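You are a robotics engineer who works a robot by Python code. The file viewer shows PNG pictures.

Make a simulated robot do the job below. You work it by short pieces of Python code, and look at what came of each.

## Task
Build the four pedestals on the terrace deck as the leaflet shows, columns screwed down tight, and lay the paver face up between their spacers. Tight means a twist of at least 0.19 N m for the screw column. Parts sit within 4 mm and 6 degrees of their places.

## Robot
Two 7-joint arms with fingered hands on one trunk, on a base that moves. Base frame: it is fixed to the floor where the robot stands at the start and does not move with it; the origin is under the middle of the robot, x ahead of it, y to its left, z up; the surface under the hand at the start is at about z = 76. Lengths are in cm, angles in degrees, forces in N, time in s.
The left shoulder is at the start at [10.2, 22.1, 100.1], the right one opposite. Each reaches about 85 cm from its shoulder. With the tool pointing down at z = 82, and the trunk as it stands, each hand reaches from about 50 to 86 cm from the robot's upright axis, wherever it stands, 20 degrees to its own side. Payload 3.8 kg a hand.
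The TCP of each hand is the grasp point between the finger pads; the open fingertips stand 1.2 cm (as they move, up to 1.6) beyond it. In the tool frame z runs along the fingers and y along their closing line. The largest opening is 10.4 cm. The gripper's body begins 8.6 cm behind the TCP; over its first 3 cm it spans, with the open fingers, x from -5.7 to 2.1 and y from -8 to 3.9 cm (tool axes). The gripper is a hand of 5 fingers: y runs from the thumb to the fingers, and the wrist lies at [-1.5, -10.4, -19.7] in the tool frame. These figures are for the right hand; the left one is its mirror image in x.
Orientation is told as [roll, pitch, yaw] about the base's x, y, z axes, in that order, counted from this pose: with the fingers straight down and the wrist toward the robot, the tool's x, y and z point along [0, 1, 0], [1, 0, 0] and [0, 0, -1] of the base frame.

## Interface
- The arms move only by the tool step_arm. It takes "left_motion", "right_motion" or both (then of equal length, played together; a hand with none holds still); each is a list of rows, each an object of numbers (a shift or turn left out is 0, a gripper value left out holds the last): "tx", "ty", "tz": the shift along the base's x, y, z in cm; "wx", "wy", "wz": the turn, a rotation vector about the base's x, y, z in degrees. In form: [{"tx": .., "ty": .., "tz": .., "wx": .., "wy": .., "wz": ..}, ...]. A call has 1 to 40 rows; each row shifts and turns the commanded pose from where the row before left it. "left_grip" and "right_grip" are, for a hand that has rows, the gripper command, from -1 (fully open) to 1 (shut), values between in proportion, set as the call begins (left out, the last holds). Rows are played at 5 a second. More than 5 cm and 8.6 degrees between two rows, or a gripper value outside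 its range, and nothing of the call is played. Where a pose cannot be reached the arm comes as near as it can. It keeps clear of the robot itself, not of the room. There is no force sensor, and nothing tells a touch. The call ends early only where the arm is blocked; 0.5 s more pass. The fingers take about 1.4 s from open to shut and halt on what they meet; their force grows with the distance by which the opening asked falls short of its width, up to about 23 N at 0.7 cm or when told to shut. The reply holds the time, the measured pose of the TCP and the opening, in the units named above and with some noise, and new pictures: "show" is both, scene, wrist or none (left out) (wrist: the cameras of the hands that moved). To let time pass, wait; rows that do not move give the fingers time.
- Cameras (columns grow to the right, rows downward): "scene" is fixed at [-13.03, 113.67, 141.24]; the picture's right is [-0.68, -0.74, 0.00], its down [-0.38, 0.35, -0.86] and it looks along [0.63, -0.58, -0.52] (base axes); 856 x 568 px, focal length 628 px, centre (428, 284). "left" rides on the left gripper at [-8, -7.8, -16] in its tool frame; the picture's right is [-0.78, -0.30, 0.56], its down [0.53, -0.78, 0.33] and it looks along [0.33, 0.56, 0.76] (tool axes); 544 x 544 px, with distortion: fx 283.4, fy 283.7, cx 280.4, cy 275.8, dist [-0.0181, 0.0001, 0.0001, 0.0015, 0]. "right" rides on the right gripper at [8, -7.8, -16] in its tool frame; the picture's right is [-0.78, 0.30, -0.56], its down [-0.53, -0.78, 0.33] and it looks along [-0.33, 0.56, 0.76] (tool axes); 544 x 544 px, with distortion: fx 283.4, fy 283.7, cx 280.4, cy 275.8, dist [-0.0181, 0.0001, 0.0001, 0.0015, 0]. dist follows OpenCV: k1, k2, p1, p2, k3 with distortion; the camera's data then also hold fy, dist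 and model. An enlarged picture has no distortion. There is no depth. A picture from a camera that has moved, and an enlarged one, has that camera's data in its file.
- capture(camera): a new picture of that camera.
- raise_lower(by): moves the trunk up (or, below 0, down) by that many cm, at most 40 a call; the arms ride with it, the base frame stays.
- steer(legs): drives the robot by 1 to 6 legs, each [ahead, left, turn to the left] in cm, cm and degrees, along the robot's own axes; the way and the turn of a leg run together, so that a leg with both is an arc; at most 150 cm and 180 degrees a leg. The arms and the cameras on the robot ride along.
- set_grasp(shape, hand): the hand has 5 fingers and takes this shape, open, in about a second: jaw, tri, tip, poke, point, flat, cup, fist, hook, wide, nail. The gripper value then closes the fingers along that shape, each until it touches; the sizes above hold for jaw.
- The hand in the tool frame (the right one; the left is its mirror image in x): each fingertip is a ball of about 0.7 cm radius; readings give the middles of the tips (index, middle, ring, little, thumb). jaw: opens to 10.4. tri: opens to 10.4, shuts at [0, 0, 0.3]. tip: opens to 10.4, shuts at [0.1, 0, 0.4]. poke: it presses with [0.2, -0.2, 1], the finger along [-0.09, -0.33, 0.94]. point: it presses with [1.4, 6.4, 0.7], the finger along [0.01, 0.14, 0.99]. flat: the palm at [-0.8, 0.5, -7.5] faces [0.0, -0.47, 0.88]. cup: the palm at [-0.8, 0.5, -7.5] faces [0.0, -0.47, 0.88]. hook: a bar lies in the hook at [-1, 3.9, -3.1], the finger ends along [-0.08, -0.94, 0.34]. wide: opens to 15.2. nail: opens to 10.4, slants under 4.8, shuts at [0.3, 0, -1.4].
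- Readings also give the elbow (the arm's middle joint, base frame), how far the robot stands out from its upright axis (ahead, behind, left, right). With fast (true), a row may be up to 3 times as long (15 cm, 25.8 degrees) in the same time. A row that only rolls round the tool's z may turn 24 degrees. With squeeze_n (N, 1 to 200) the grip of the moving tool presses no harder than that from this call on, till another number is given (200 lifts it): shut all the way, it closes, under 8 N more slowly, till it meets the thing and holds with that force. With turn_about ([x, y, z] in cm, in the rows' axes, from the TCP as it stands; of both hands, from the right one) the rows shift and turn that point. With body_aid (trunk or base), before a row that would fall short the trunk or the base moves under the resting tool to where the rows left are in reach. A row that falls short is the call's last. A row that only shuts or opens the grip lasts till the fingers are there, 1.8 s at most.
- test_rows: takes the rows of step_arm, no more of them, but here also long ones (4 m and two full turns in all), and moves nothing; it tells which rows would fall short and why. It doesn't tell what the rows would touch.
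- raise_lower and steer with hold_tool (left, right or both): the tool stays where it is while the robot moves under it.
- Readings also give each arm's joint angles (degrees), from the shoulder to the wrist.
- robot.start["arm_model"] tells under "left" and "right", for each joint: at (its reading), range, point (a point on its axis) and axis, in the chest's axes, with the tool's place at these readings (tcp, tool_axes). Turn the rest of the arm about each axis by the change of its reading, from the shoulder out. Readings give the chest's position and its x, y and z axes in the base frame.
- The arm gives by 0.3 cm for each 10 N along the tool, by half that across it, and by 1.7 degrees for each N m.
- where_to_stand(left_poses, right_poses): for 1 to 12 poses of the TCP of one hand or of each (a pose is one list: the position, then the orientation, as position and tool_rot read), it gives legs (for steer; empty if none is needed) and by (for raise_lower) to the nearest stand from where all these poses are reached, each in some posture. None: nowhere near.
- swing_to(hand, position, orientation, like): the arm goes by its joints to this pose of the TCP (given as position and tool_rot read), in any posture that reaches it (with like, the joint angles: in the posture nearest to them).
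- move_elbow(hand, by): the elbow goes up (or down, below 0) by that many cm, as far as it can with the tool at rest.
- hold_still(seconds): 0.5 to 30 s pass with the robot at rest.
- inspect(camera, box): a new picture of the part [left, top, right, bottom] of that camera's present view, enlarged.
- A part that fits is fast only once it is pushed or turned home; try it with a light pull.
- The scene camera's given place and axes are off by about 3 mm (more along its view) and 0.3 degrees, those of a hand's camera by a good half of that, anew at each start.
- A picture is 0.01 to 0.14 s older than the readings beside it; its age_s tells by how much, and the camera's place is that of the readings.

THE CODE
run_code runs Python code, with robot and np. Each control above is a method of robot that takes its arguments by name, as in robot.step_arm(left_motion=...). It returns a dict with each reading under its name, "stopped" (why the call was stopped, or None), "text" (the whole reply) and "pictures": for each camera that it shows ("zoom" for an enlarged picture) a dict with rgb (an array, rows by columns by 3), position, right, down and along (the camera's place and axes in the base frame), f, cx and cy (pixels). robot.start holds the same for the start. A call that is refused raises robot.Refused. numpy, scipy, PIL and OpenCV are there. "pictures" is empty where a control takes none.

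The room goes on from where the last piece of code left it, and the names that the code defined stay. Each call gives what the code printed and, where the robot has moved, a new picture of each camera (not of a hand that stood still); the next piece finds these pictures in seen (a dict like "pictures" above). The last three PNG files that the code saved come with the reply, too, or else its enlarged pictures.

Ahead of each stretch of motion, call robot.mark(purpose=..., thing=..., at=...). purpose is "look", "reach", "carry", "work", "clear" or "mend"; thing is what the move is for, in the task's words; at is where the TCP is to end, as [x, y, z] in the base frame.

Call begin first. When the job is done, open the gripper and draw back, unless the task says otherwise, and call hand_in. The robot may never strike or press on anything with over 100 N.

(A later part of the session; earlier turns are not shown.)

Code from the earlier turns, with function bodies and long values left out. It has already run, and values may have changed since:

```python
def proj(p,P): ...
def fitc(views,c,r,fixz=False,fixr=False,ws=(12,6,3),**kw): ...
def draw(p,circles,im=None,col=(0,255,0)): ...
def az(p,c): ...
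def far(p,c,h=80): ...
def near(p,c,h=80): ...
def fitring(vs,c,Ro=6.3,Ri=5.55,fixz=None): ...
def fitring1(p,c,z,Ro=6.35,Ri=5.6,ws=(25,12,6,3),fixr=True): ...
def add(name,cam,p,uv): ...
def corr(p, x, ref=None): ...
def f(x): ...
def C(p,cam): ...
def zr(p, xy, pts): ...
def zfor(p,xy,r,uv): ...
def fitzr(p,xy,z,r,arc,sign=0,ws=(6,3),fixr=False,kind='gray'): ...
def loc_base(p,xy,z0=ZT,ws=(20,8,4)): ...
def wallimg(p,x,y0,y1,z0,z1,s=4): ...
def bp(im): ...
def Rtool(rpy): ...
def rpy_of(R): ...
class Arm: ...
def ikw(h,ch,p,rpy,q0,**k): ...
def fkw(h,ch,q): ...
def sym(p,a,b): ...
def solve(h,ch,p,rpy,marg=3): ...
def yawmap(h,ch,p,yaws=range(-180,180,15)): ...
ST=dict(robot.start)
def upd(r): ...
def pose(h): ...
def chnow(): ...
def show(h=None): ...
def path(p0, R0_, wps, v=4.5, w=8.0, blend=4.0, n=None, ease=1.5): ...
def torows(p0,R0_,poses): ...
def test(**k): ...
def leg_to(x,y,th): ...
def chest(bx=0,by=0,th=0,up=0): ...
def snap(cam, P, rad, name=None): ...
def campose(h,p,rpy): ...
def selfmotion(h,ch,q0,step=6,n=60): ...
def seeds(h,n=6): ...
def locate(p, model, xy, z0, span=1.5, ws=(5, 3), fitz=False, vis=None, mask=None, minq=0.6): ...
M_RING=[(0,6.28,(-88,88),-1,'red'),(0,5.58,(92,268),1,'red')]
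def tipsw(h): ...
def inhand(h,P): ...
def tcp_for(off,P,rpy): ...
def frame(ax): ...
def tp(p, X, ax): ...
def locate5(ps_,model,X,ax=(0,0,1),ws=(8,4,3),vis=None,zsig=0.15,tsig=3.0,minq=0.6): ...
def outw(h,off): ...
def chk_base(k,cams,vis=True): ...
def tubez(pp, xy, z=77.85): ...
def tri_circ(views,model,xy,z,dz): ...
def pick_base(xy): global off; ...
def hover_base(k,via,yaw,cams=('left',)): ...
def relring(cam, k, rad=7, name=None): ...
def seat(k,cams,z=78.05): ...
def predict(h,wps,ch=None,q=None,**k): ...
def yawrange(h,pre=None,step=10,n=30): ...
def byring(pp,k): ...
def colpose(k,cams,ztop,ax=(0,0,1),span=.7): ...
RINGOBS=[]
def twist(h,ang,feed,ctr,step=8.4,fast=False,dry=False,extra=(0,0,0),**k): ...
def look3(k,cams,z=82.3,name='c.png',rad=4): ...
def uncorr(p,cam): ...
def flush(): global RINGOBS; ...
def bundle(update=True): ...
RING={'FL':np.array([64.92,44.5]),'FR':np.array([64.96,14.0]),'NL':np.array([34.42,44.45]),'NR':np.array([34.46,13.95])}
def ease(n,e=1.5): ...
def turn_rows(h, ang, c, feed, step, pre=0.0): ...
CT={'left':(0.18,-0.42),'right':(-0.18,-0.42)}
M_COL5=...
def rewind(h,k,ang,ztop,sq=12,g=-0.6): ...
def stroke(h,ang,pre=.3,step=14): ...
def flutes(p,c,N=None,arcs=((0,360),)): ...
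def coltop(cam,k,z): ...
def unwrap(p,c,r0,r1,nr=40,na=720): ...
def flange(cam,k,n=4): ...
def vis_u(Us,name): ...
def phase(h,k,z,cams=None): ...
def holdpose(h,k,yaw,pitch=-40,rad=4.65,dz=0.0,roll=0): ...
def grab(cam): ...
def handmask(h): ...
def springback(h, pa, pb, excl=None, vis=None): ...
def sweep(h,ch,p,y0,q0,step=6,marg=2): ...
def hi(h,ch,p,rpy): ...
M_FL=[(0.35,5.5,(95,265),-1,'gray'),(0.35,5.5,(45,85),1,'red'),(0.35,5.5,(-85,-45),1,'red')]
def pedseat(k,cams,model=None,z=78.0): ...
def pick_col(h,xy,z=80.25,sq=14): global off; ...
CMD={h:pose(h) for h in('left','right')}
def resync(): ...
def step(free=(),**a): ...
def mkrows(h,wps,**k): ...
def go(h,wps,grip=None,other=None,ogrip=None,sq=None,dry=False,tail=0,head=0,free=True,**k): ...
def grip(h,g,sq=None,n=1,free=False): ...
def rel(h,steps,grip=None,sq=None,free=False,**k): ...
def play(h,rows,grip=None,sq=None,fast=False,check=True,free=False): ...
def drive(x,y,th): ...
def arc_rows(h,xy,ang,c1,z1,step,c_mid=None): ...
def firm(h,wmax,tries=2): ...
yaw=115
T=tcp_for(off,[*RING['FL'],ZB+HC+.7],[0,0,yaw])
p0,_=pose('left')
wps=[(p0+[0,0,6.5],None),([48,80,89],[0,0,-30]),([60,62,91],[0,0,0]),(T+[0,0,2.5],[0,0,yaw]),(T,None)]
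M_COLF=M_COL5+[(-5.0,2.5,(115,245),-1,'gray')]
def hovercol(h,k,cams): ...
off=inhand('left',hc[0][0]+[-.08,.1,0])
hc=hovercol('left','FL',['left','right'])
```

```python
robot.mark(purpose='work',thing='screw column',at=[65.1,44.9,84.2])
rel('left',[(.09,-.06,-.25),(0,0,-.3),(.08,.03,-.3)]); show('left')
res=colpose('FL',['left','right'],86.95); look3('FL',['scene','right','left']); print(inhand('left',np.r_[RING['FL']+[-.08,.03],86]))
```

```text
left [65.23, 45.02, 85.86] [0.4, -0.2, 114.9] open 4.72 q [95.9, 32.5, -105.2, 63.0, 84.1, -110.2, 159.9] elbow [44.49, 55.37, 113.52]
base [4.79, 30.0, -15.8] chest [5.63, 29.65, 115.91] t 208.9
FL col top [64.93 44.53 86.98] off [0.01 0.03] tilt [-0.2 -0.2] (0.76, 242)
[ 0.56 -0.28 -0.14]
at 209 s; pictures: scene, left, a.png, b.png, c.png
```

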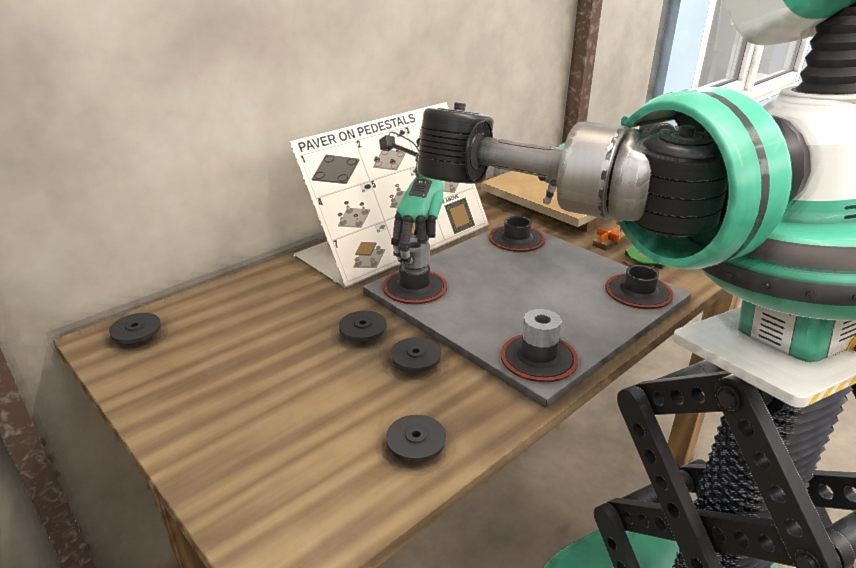

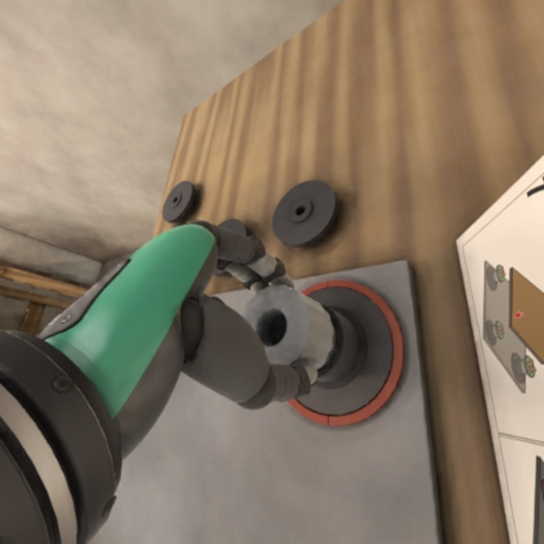

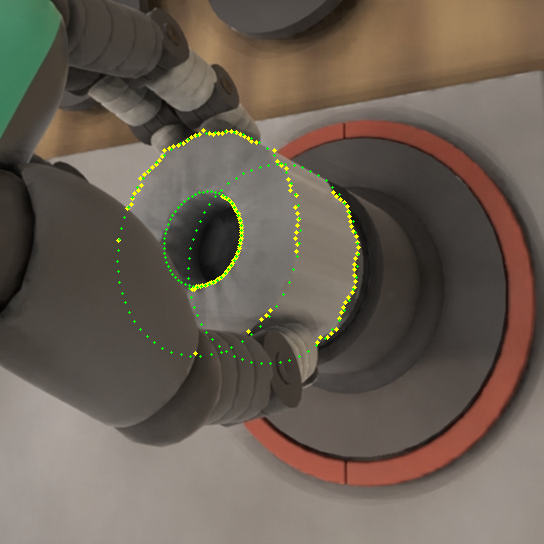

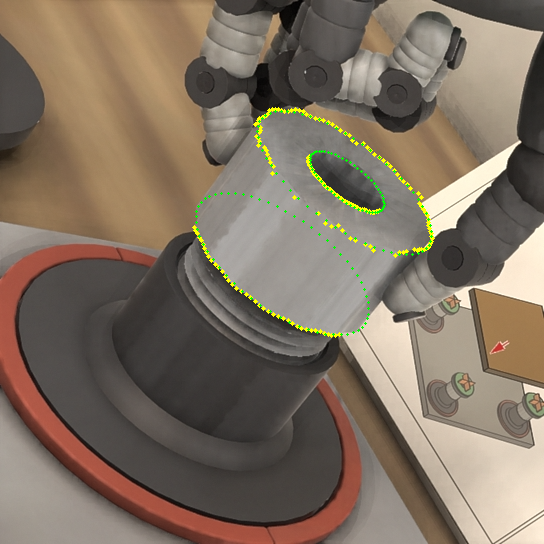

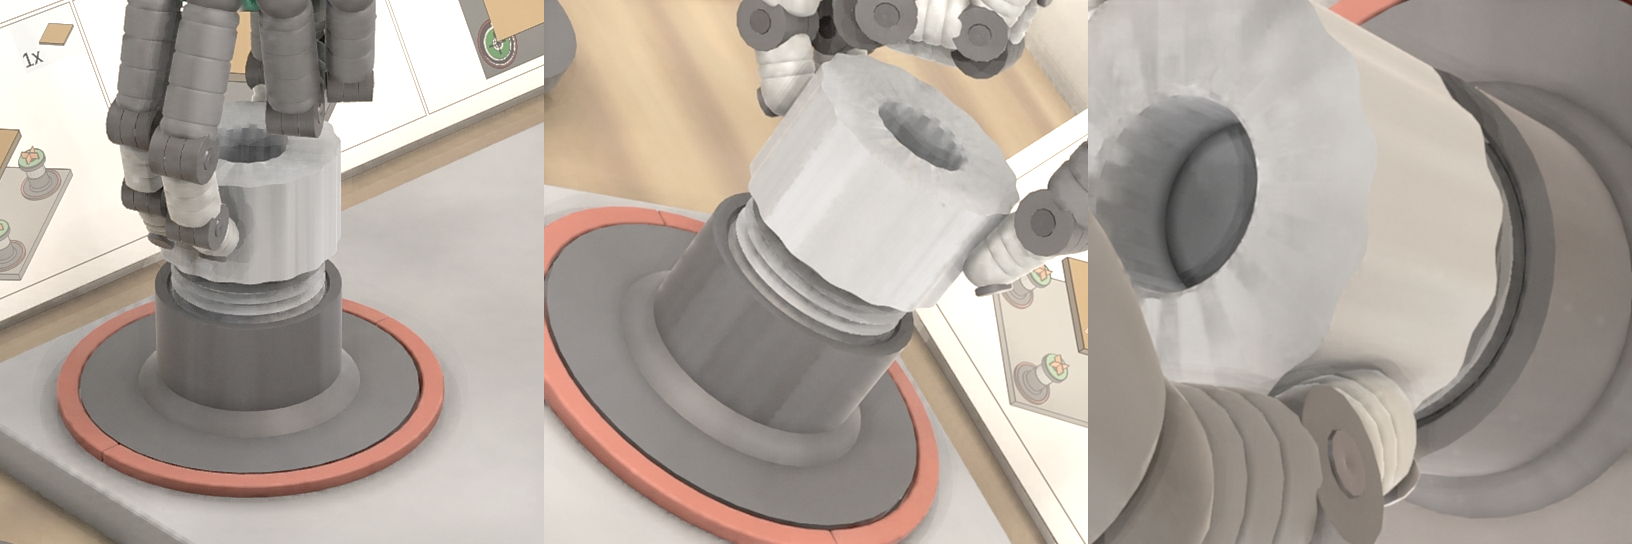

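```python
def turn_rows(h,ang,c,feed,step,pre=0.0):
    y0=rpy_of(CMD[h][1])[2]; n=int(np.ceil(abs(ang)/step+1.5)); R=Rtool([0,0,y0]); X=R@np.r_[c,0]; out=[]
    for i,f in enumerate(ease(n)):
        Rn=Rtool([0,0,y0+ang*f]); out.append((X-Rn@np.r_[c,0]-[0,0,feed*f+pre*min(1,(i+1)/2)],Rn))
    return torows(np.zeros(3),R,out)
play('left',turn_rows('left',-300,(0.4,-0.3),0.33,12,pre=.05),fast=True); show('left'); print(ST['left_fingertips'])
res=colpose('FL',['left','right'],86.65); look3('FL',['scene','right','left'])
```

```text
left [64.67, 45.2, 85.39] [-0.1, -0.1, 175.2] open 4.72 q [95.1, 26.3, -111.4, 35.3, 119.0, -110.5, -161.3] elbow [44.56, 52.74, 112.61]
base [4.79, 30.0, -15.8] chest [5.55, 29.72, 115.63] t 214.9
[[-0.77, 2.7, 0.41], [0.75, 3.12, 0.34], [2.51, -0.41, -6.51], [3.76, -0.56, -7.09], [0.05, -3.42, 0.33]]
FL col top [64.96 44.39 86.66] off [ 0.04 -0.11] tilt [ 0.2 -0.6] (0.74, 252)
at 215 s; pictures: scene, left, a.png, b.png, c.png
```

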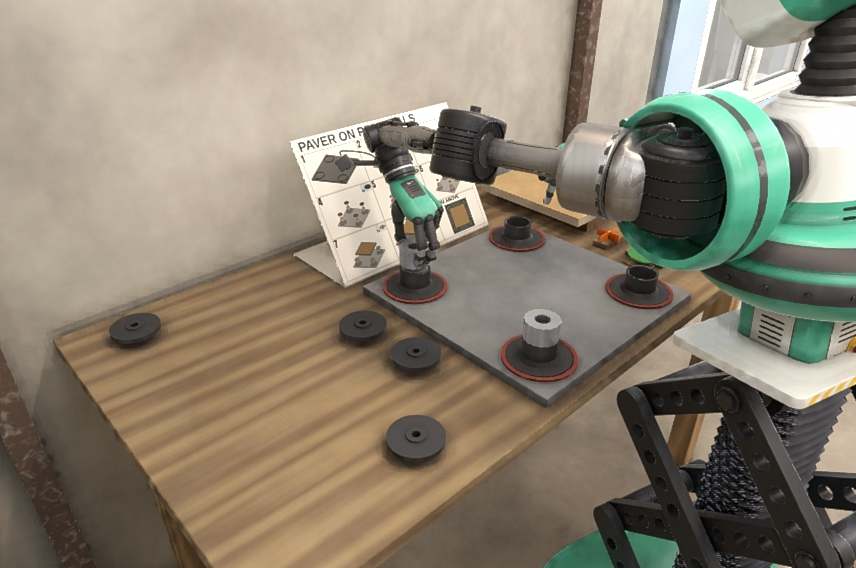

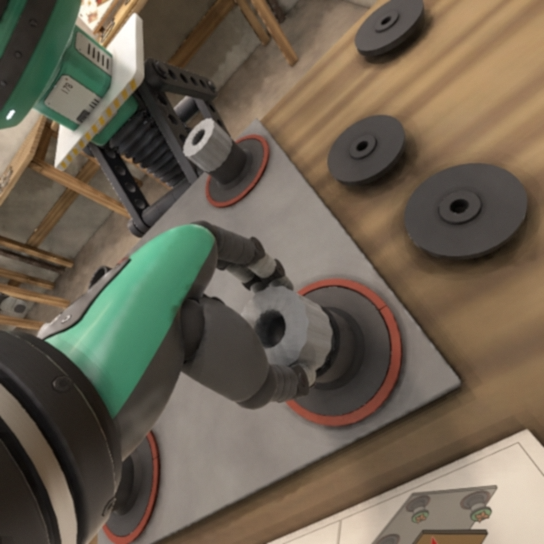

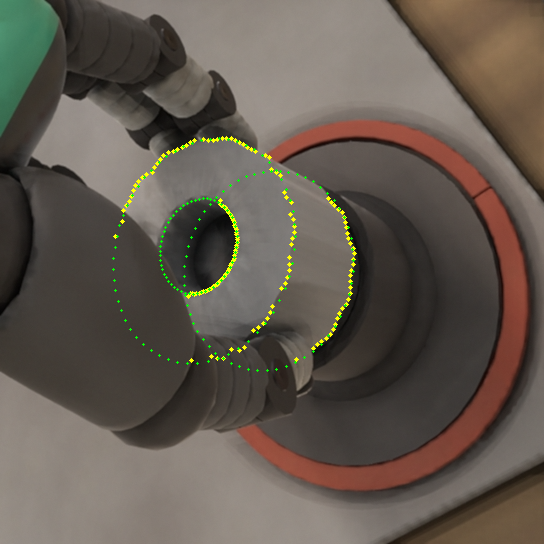

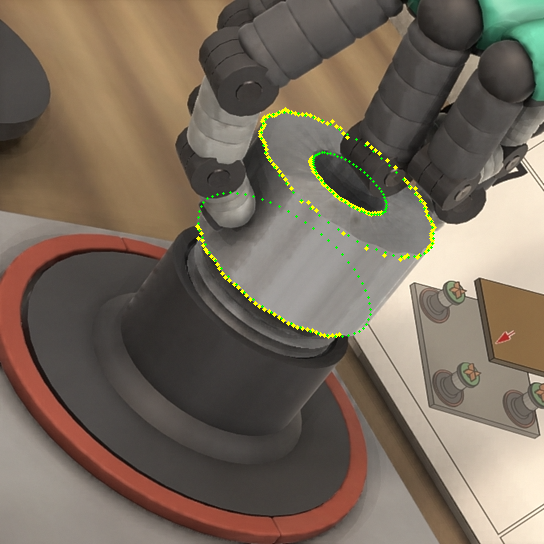

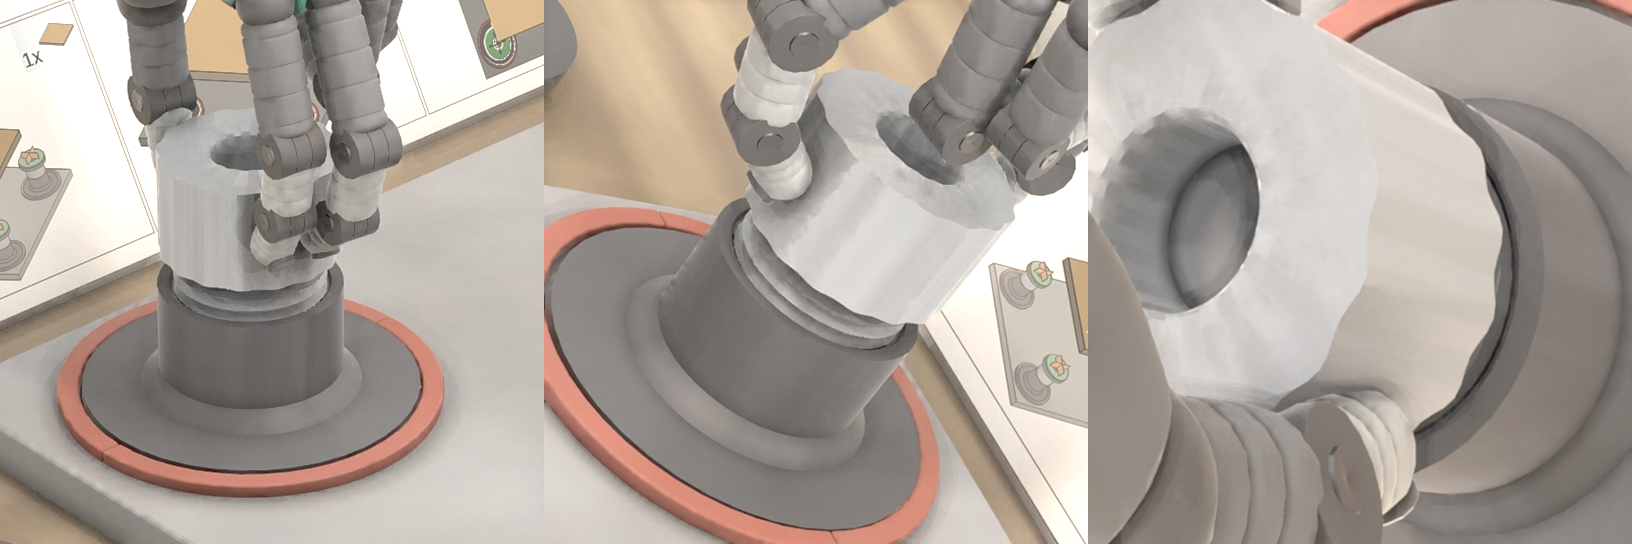

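```python
def rewind(h,k,ang,ztop,sq=12,g=-0.6):
    grip(h,g,free=True)
    play(h,arc_rows(h,RING[k],ang,CT[h],ztop-1.15,18,c_mid=(0,-.1)),fast=True,free=True)
    grip(h,1,sq=sq); firm(h,5.6)
def strokes(h,k,zt,n,ang,cams,last=None):
    for i in range(n):
        rewind(h,k,ang,zt,sq=12 if last is None else 14); stroke(h,last or ang)
        res=colpose(k,cams,max(zt-.4*ang/360,85.35)); dz=zt-res[0][2]; zt=res[0][2]
        if (last is None and abs(dz-.4*ang/360)>.15) or np.degrees(np.hypot(*res[1][:2]))>2.5: print('CHECK'); break
    return zt
zt=strokes('left','FL',86.66,3,300,['left','right']); look3('FL',['scene','right','left'])
```

```text
left [64.6, 44.78, 85.13] [0.2, 0.3, 175.3] open 4.76 q [94.8, 26.2, -112.2, 36.0, 119.8, -109.2, -160.9] elbow [44.4, 52.61, 112.81]
base [4.79, 30.0, -15.8] chest [5.55, 29.7, 115.79] t 228.1
FL col top [64.97 44.41 86.31] off [ 0.05 -0.09] tilt [ 0.2 -0.5] (0.76, 246)
left [64.59, 44.65, 84.69] [-0.1, 0.0, 175.4] open 4.78 q [93.7, 25.5, -111.2, 34.5, 118.8, -109.5, -161.3] elbow [44.55, 52.11, 112.55]
base [4.79, 30.0, -15.8] chest [5.56, 29.66, 116.04] t 241.4
FL col top [64.99 44.41 85.97] off [ 0.07 -0.09] tilt [ 0.5 -0.3] (0.73, 236)
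waited, opening 4.97
left [64.64, 44.79, 84.17] [0.1, 0.0, 175.3] open 4.77 q [92.6, 25.7, -108.4, 34.3, 116.4, -109.9, -161.3] elbow [44.21, 52.51, 112.13]
base [4.79, 30.0, -15.8] chest [5.46, 29.66, 115.81] t 255.4
FL col top [65.   44.41 85.65] off [ 0.08 -0.09] tilt [ 0.5 -0.4] (0.8, 244)
at 255 s; pictures: scene, left, a.png, b.png, c.png
```

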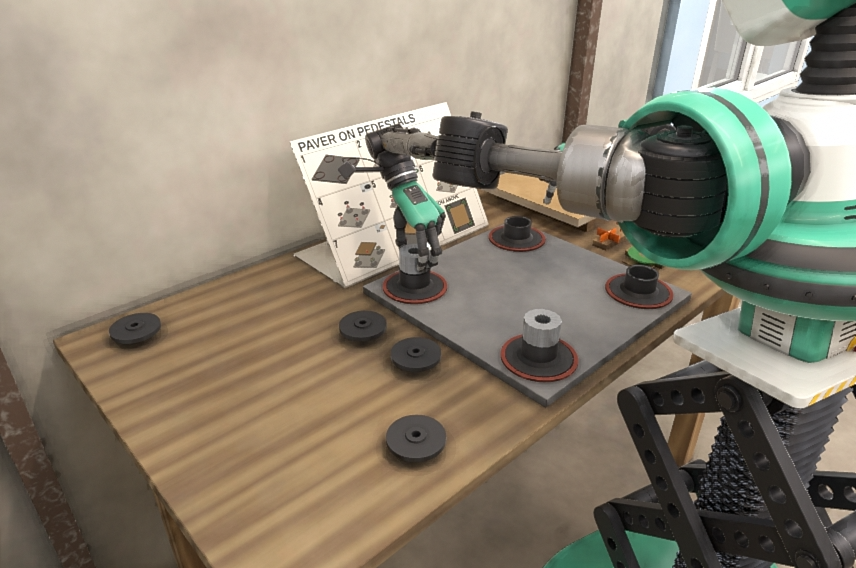

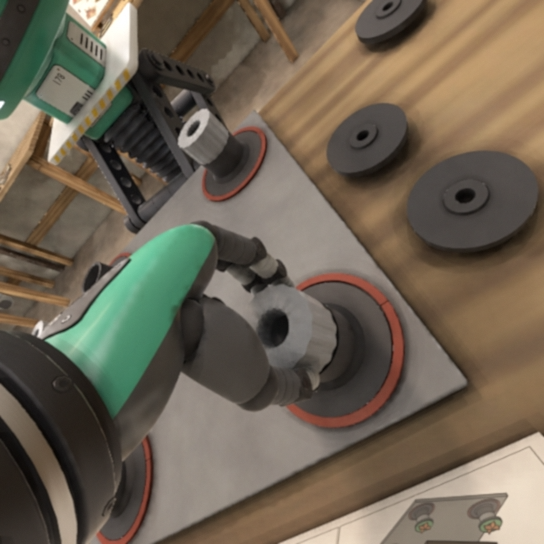

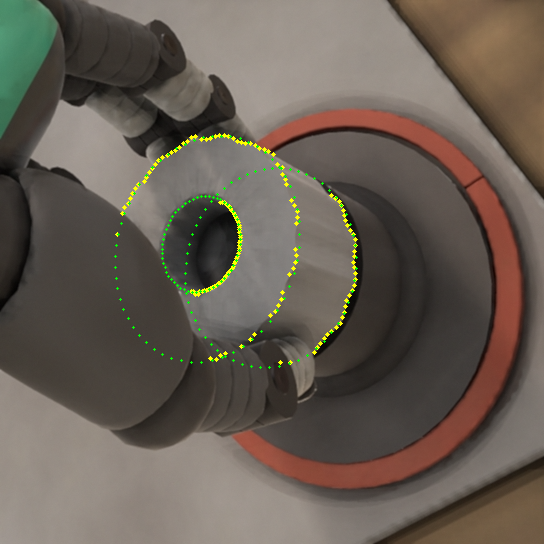

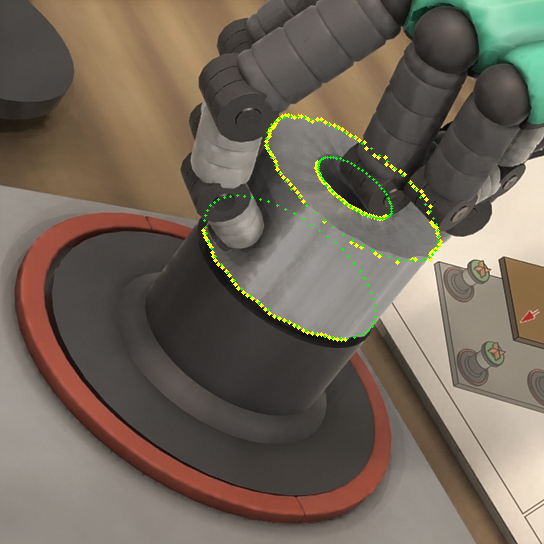

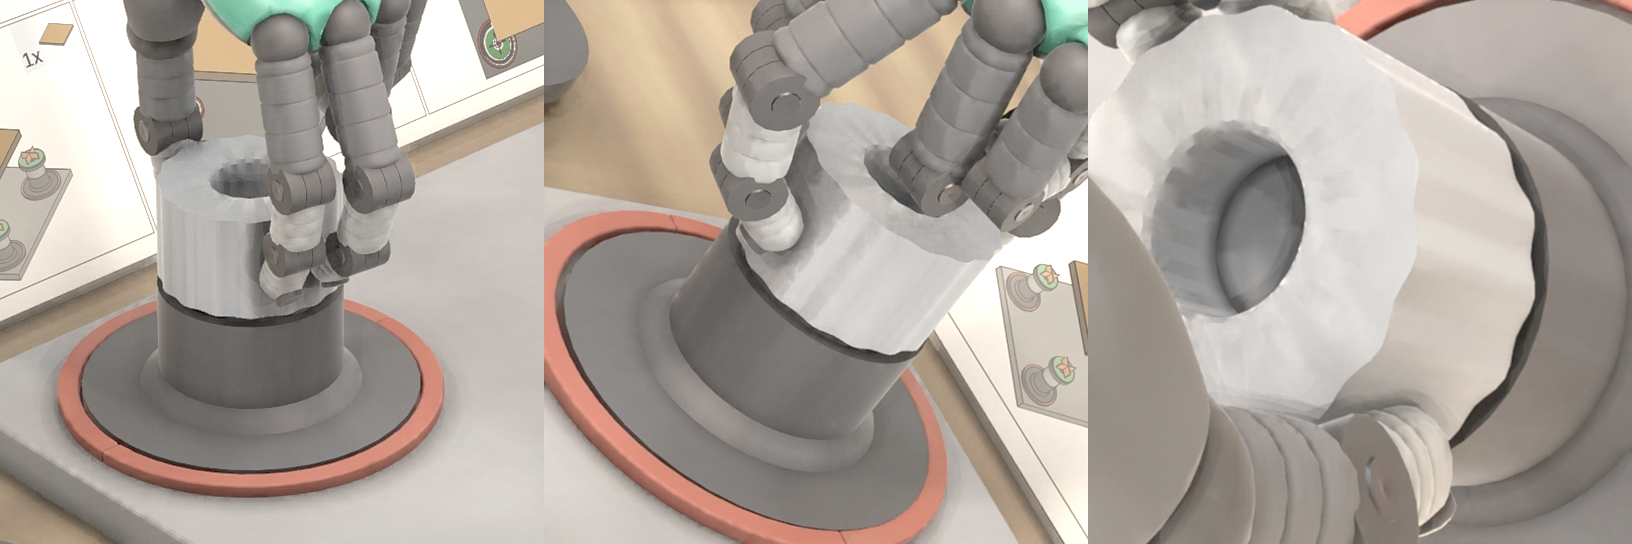

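```python
rewind('left','FL',305,85.65,sq=14); phase('left','FL',85.65,['left'])
stroke('left',300); res=colpose('FL',['left','right'],85.35); phase('left','FL',85.35,['left'])
print(test(left_motion=turn_rows('left',-16,CT['left'],0,8)))
def hold_in(h,k,yaw):
    T,rpy=holdpose(h,k,yaw); a=np.radians(yaw); back=-np.array([np.cos(a),np.sin(a),0])
    robot.mark(purpose='reach',thing='base, to hold it still',at=T.round(1).tolist())
    wps=[(T+back*4+[0,0,3.5],rpy),(T+back*.3+[0,0,1],rpy)]; predict(h,wps)
    go(h,wps,blend=2,v=4); show(h); t=tipsw(h)[0]; print('tip',t,np.linalg.norm(t[:2]-RING[k]))
hold_in('right','FL',52)
look3('FL',['scene','right','left'],z=82,rad=8)
```

```text
ribs [(0.049, 4.3)] hand yaw 120.2 ribs in hand 19.1
left [64.62, 44.71, 84.01] [-0.2, 0.0, -179.3] open 4.78 q [92.4, 26.3, -108.4, 33.9, 118.9, -108.8, -156.9] elbow [44.75, 52.78, 111.59]
base [4.79, 30.0, -15.8] chest [5.51, 29.82, 115.65] t 268.5
FL col top [64.99 44.45 85.39] off [ 0.07 -0.05] tilt [ 0.1 -0.3] (0.74, 239)
ribs [(0.05, 21.6)] hand yaw -179.3 ribs in hand 20.9
True
pred: max err 0.02 end q [ 49.  -0. -64.  62.  97. -16. -63.] critical elbow [20.2 -3.9 94. ]
right [62.12, 40.3, 80.22] [-0.2, -39.7, 52.4] open 0.0 q [48.2, -1.0, -62.8, 61.8, 95.0, -17.1, -62.6] elbow [23.61, 5.04, 94.01]
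base [4.79, 30.0, -15.8] chest [5.52, 29.83, 115.65] t 271.2
tip [62.07 40.55 79.98] 4.868220689459094
at 271 s; pictures: scene, right, left, a.png, b.png, c.png
```

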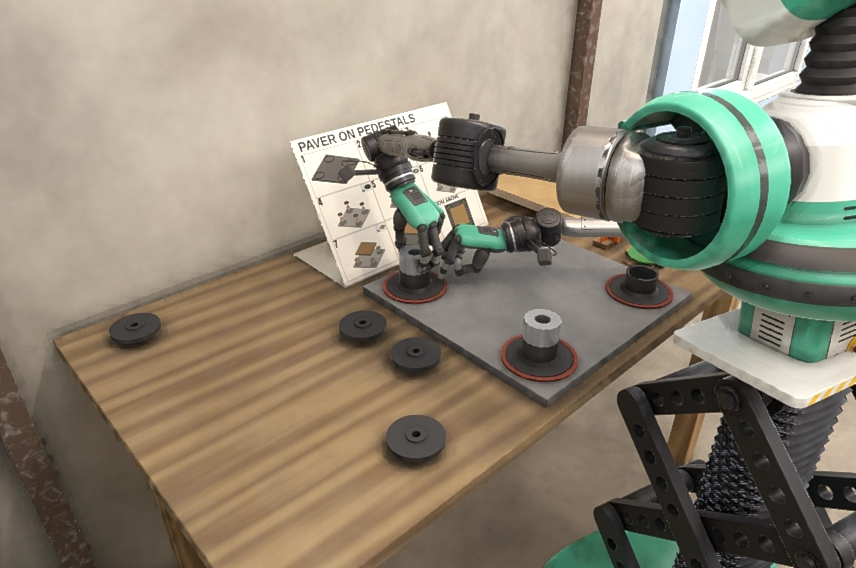

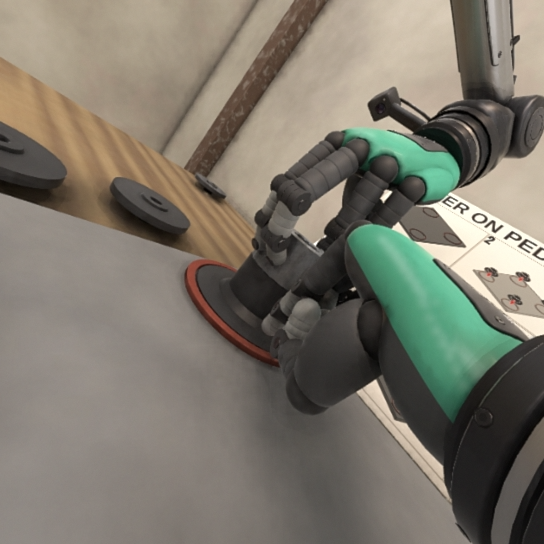

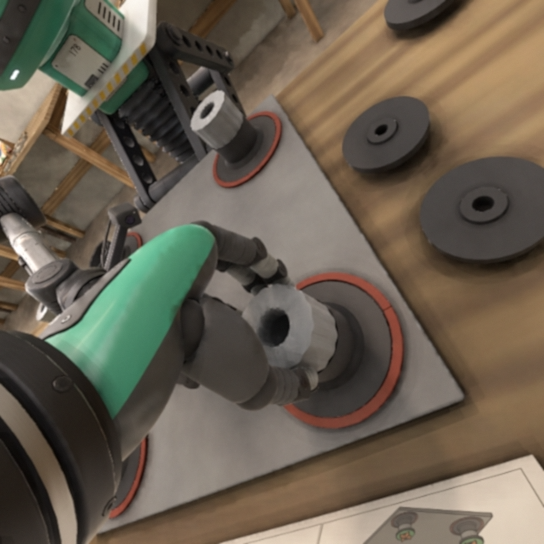

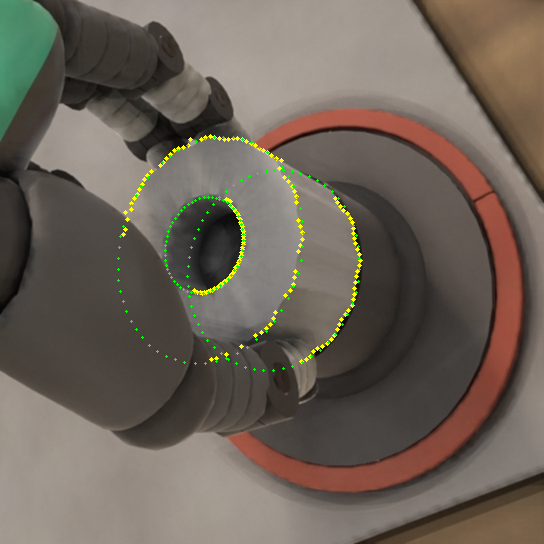

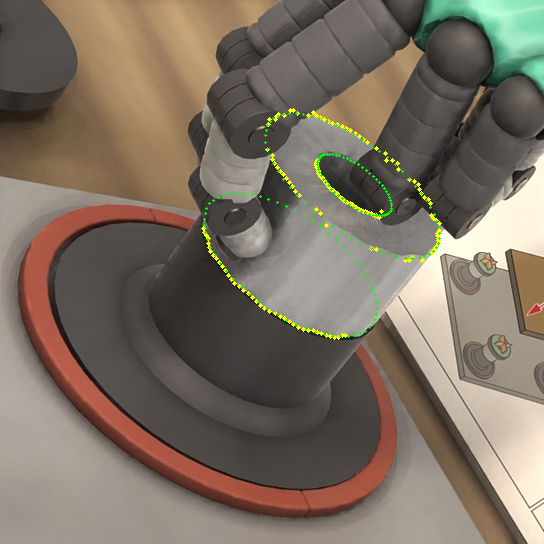

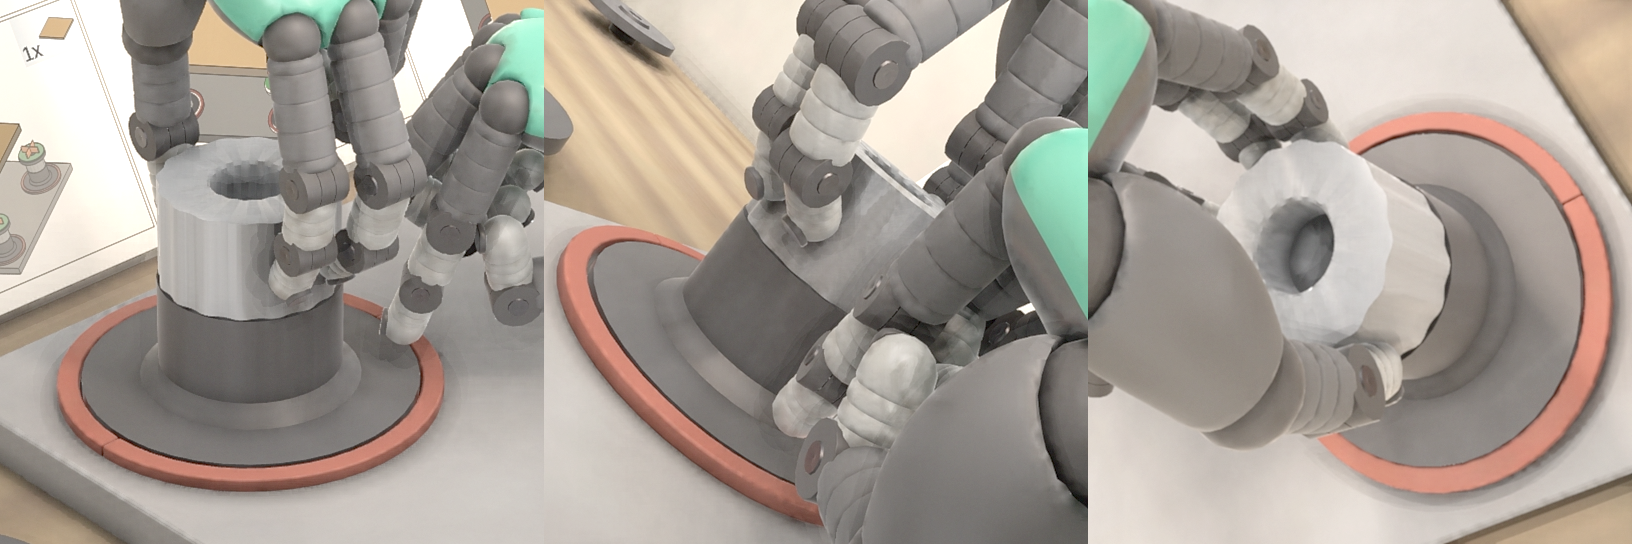

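```python
def pin(h,k,over=.8):
    t=tipsw(h)[0]; d=RING[k]-t[:2]; r=np.linalg.norm(d); s=d/r*(r-4.65); dz=t[2]-79.0
    rel(h,[(s[0],s[1],-dz*.6),(0,0,-dz*.4-over*.3),(0,0,-over*.4),(0,0,-over*.3)]); print('pinned',ST[h+'_position'],CMD[h][0],ST[h+'_fingertips'][0],tipsw(h)[0])
def tighten(h,k,steps):
    oh='right' if h=='left' else 'left'
    for a in steps:
        play(h,turn_rows(h,-a,CT[h],0.0,8)); lag=(ST[h+'_tool_rot'][2]-rpy_of(CMD[h][1])[2]+180)%360-180
        print('lag %.1f'%lag,'other',ST[oh+'_position'],ST[h+'_fingertips'][4]); phase(h,k,85.37,[h])
robot.mark(purpose='work',thing='screw column',at=[64.6,44.7,84.0])
pin('right','FL'); phase('left','FL',85.37,['left']); print((ST['left_tool_rot'][2]-rpy_of(CMD['left'][1])[2]+180)%360-180)
tighten('left','FL',[7,6])
```

```text
pinned [61.94, 40.66, 78.81] [62.11 40.51 78.45] [0.22, 0.12, 0.32] [61.95 41.03 78.64]
ribs [(0.052, 18.8)] hand yaw -179.3 ribs in hand 18.1
0.3831517988012365
lag 0.3 other [61.93, 40.69, 78.79] [-0.23, -3.69, 0.27]
ribs [(0.048, 15.7)] hand yaw 173.6 ribs in hand 22.1
lag 0.8 other [62.06, 40.79, 78.93] [-0.16, -3.82, 0.25]
ribs [(0.048, 10.7)] hand yaw 168.1 ribs in hand 0.1
at 274 s; pictures: scene, right, left, 892_zoom.png, 896_zoom.png, 900_zoom.png
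```

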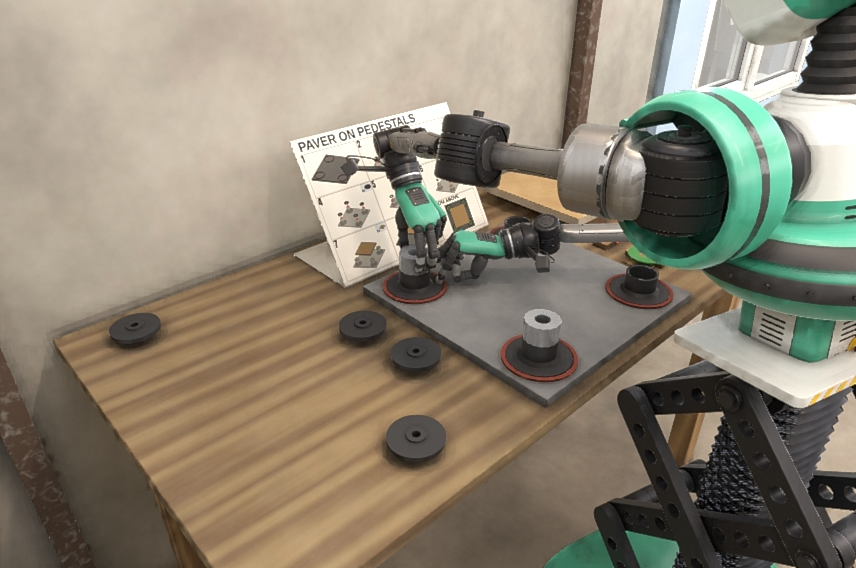

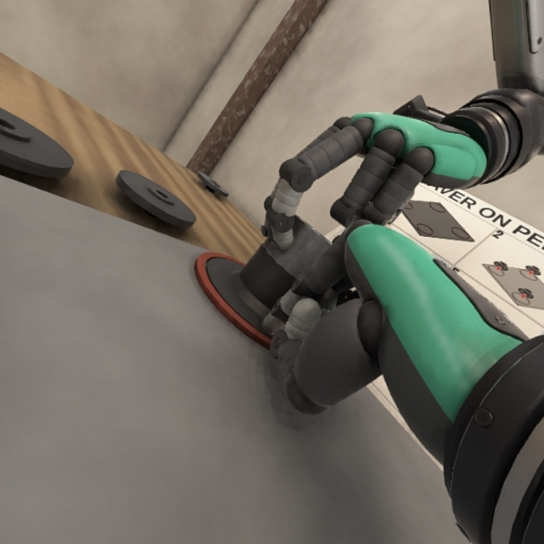

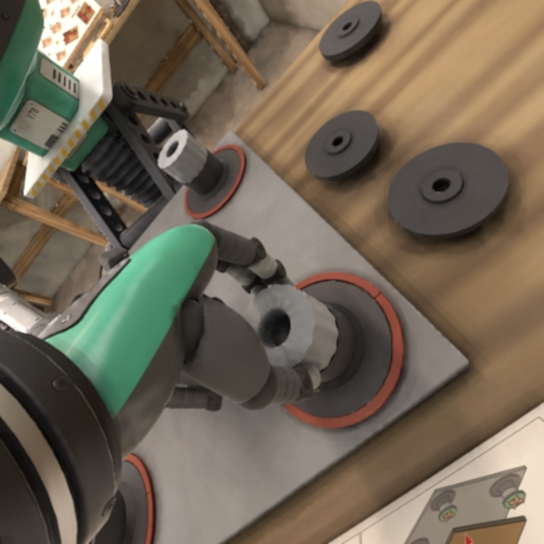

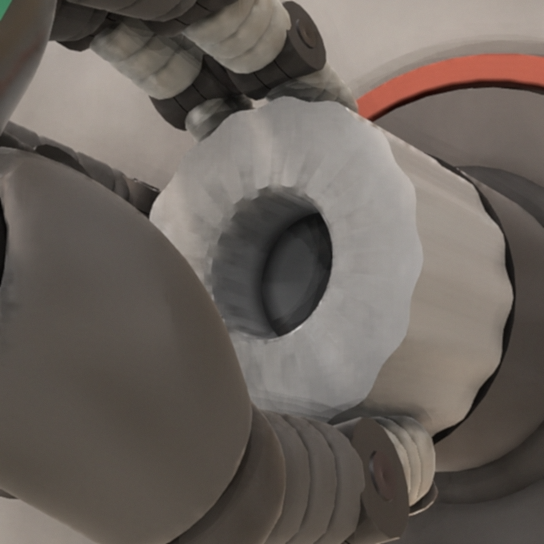

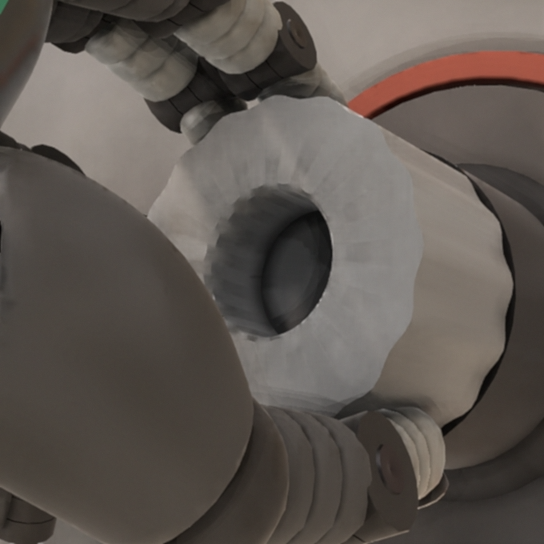

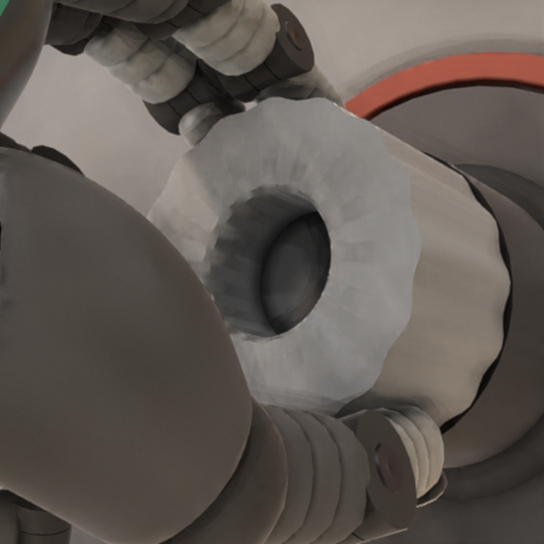

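```python
tighten('left','FL',[7]); show(); print(ST['right_fingertips'][0])
res=colpose('FL',['left','scene'],85.35)
look3('FL',['scene','right','left'],z=81,rad=6)
```

```text
lag 0.8 other [62.08, 40.82, 78.93] [-0.28, -3.64, 0.29]
ribs [(0.045, 3.7)] hand yaw 161.1 ribs in hand 0.1
left [64.57, 44.72, 83.99] [-0.3, 0.1, 161.1] open 4.73 q [94.4, 24.5, -113.4, 37.9, 113.0, -109.2, -171.7] elbow [44.37, 51.66, 112.37]
right [62.08, 40.82, 78.93] [0.0, -40.3, 52.3] open 0.0 q [47.8, -2.9, -62.8, 57.4, 105.5, -16.9, -74.3] elbow [23.73, 5.83, 93.95]
base [4.79, 30.0, -15.8] chest [5.42, 29.74, 115.91] t 275.4
[0.2, 0.1, 0.28]
FL col top [65.   44.46 85.36] off [ 0.08 -0.04] tilt [ 0.2 -0.5] (0.88, 219)
at 275 s; pictures: scene, left, a.png, b.png, c.png
```

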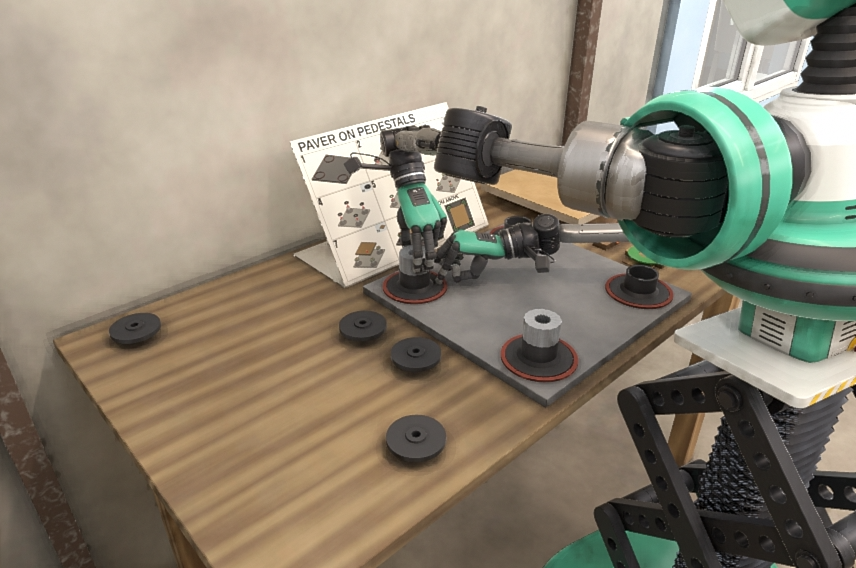

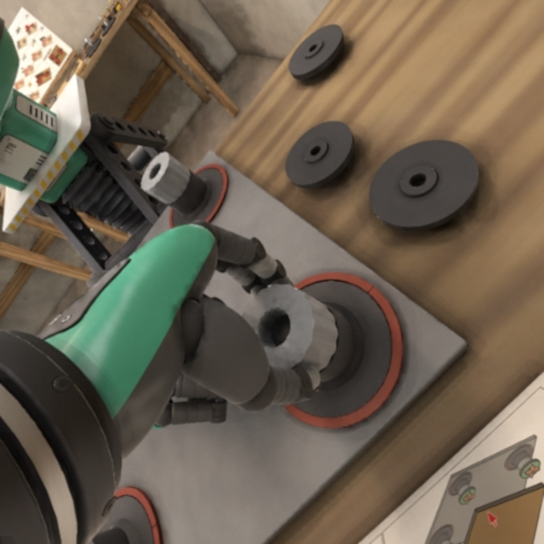

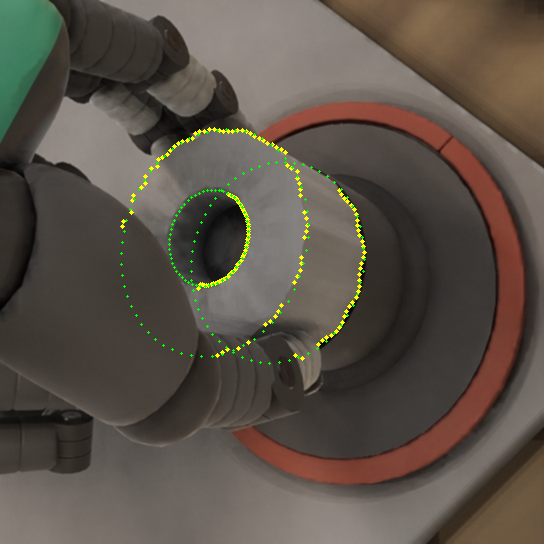

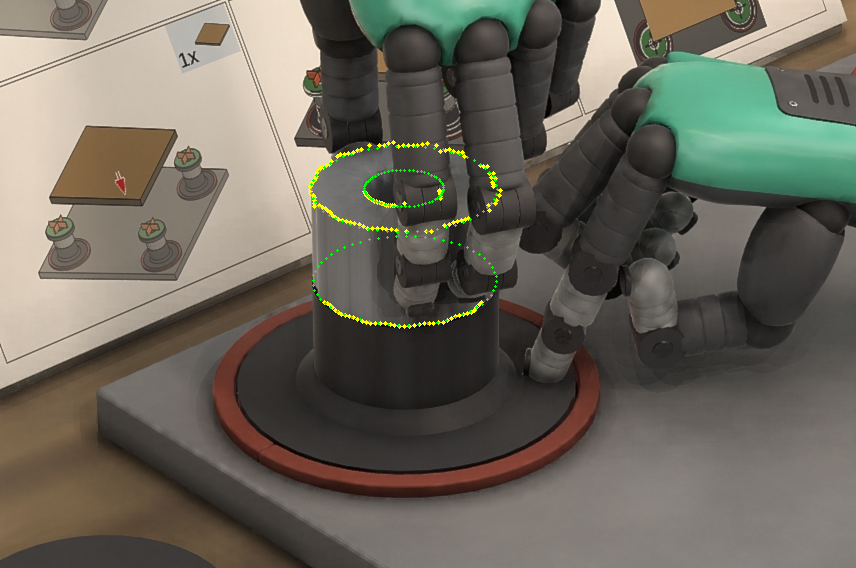

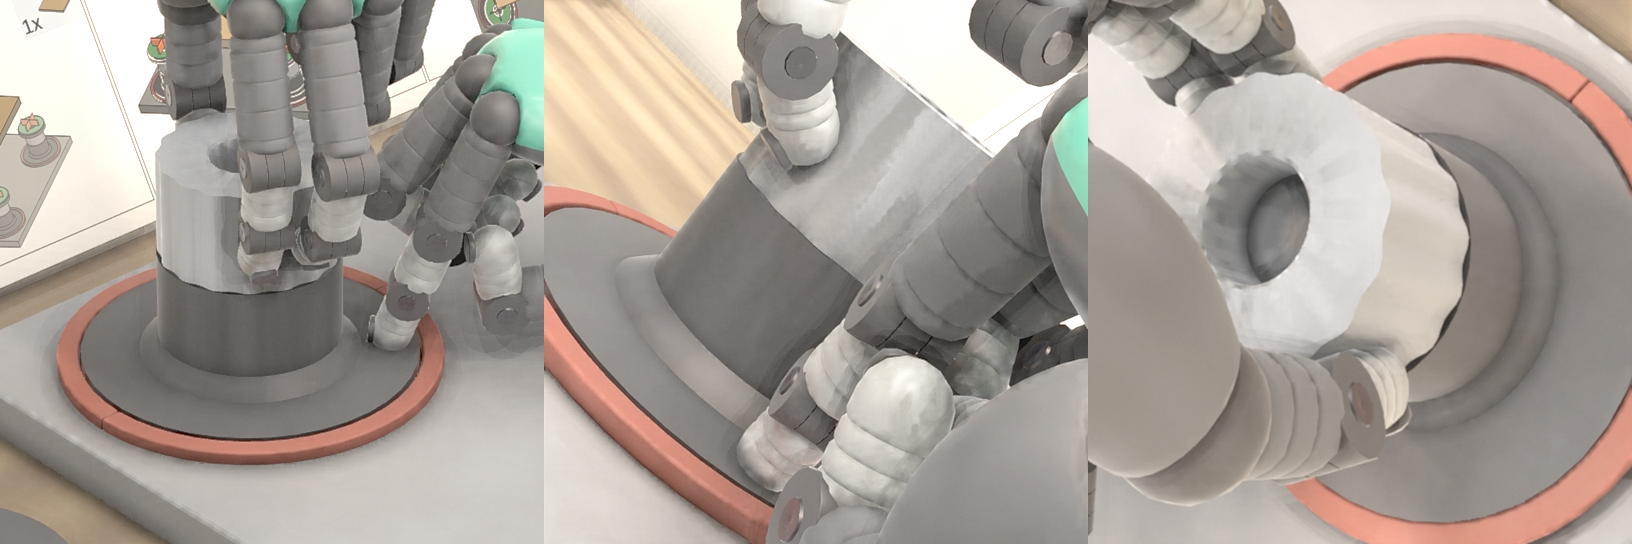

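```python
grip('left',-0.55,free=True); print('after release',ST['left_tool_rot'],rpy_of(CMD['left'][1]))
rl=arc_rows('left',RING['FL'],17,CT['left'],85.37-1.15,8); n=len(rl)
rr=[{'tz':-0.4*f} for f in np.diff(np.r_[0,ease(n)])]
step(free=('left',),left_motion=rl,right_motion=rr); show(); print(ST['right_fingertips'][0],tipsw('right')[0],CMD['right'][0])
grip('left',1,sq=17); firm('left',5.3); print(ST['left_tool_rot'],rpy_of(CMD['left'][1])); phase('left','FL',85.37,['left'])
rel('left',[(0,0,-.25),(0,0,-.25)])
tighten('left','FL',[8,8])
look3('FL',['scene','right','left'],z=81,rad=6)
```

```text
after release [-0.3, 0.2, 160.5] [ -0.11   0.06 160.37]
left [64.48, 44.69, 84.14] [-0.2, 0.1, 177.6] open 8.05 q [92.6, 25.5, -109.3, 33.6, 118.2, -109.3, -159.5] elbow [44.51, 52.27, 111.86]
right [62.21, 40.87, 78.99] [0.0, -40.6, 52.1] open 0.0 q [50.4, -2.0, -67.3, 57.0, 114.9, -14.6, -79.1] elbow [24.36, 5.53, 94.76]
base [4.79, 29.99, -15.8] chest [5.43, 29.69, 115.86] t 278.4
[0.2, -0.19, 0.2] [62.04 40.98 78.71] [62.11 40.51 78.05]
[-0.1, 0.1, 177.5] [ -0.06   0.03 177.44]
ribs [(0.05, 4.0)] hand yaw 177.5 ribs in hand 6.5
lag 0.4 other [62.05, 40.69, 79.0] [-0.5, -3.73, 0.31]
ribs [(0.05, 3.4)] hand yaw 169.8 ribs in hand 13.6
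lag 1.3 other [62.03, 40.96, 78.91] [-0.5, -3.73, 0.31]
ribs [(0.049, 0.6)] hand yaw 162.7 ribs in hand 17.9
at 284 s; pictures: scene, c.png
```

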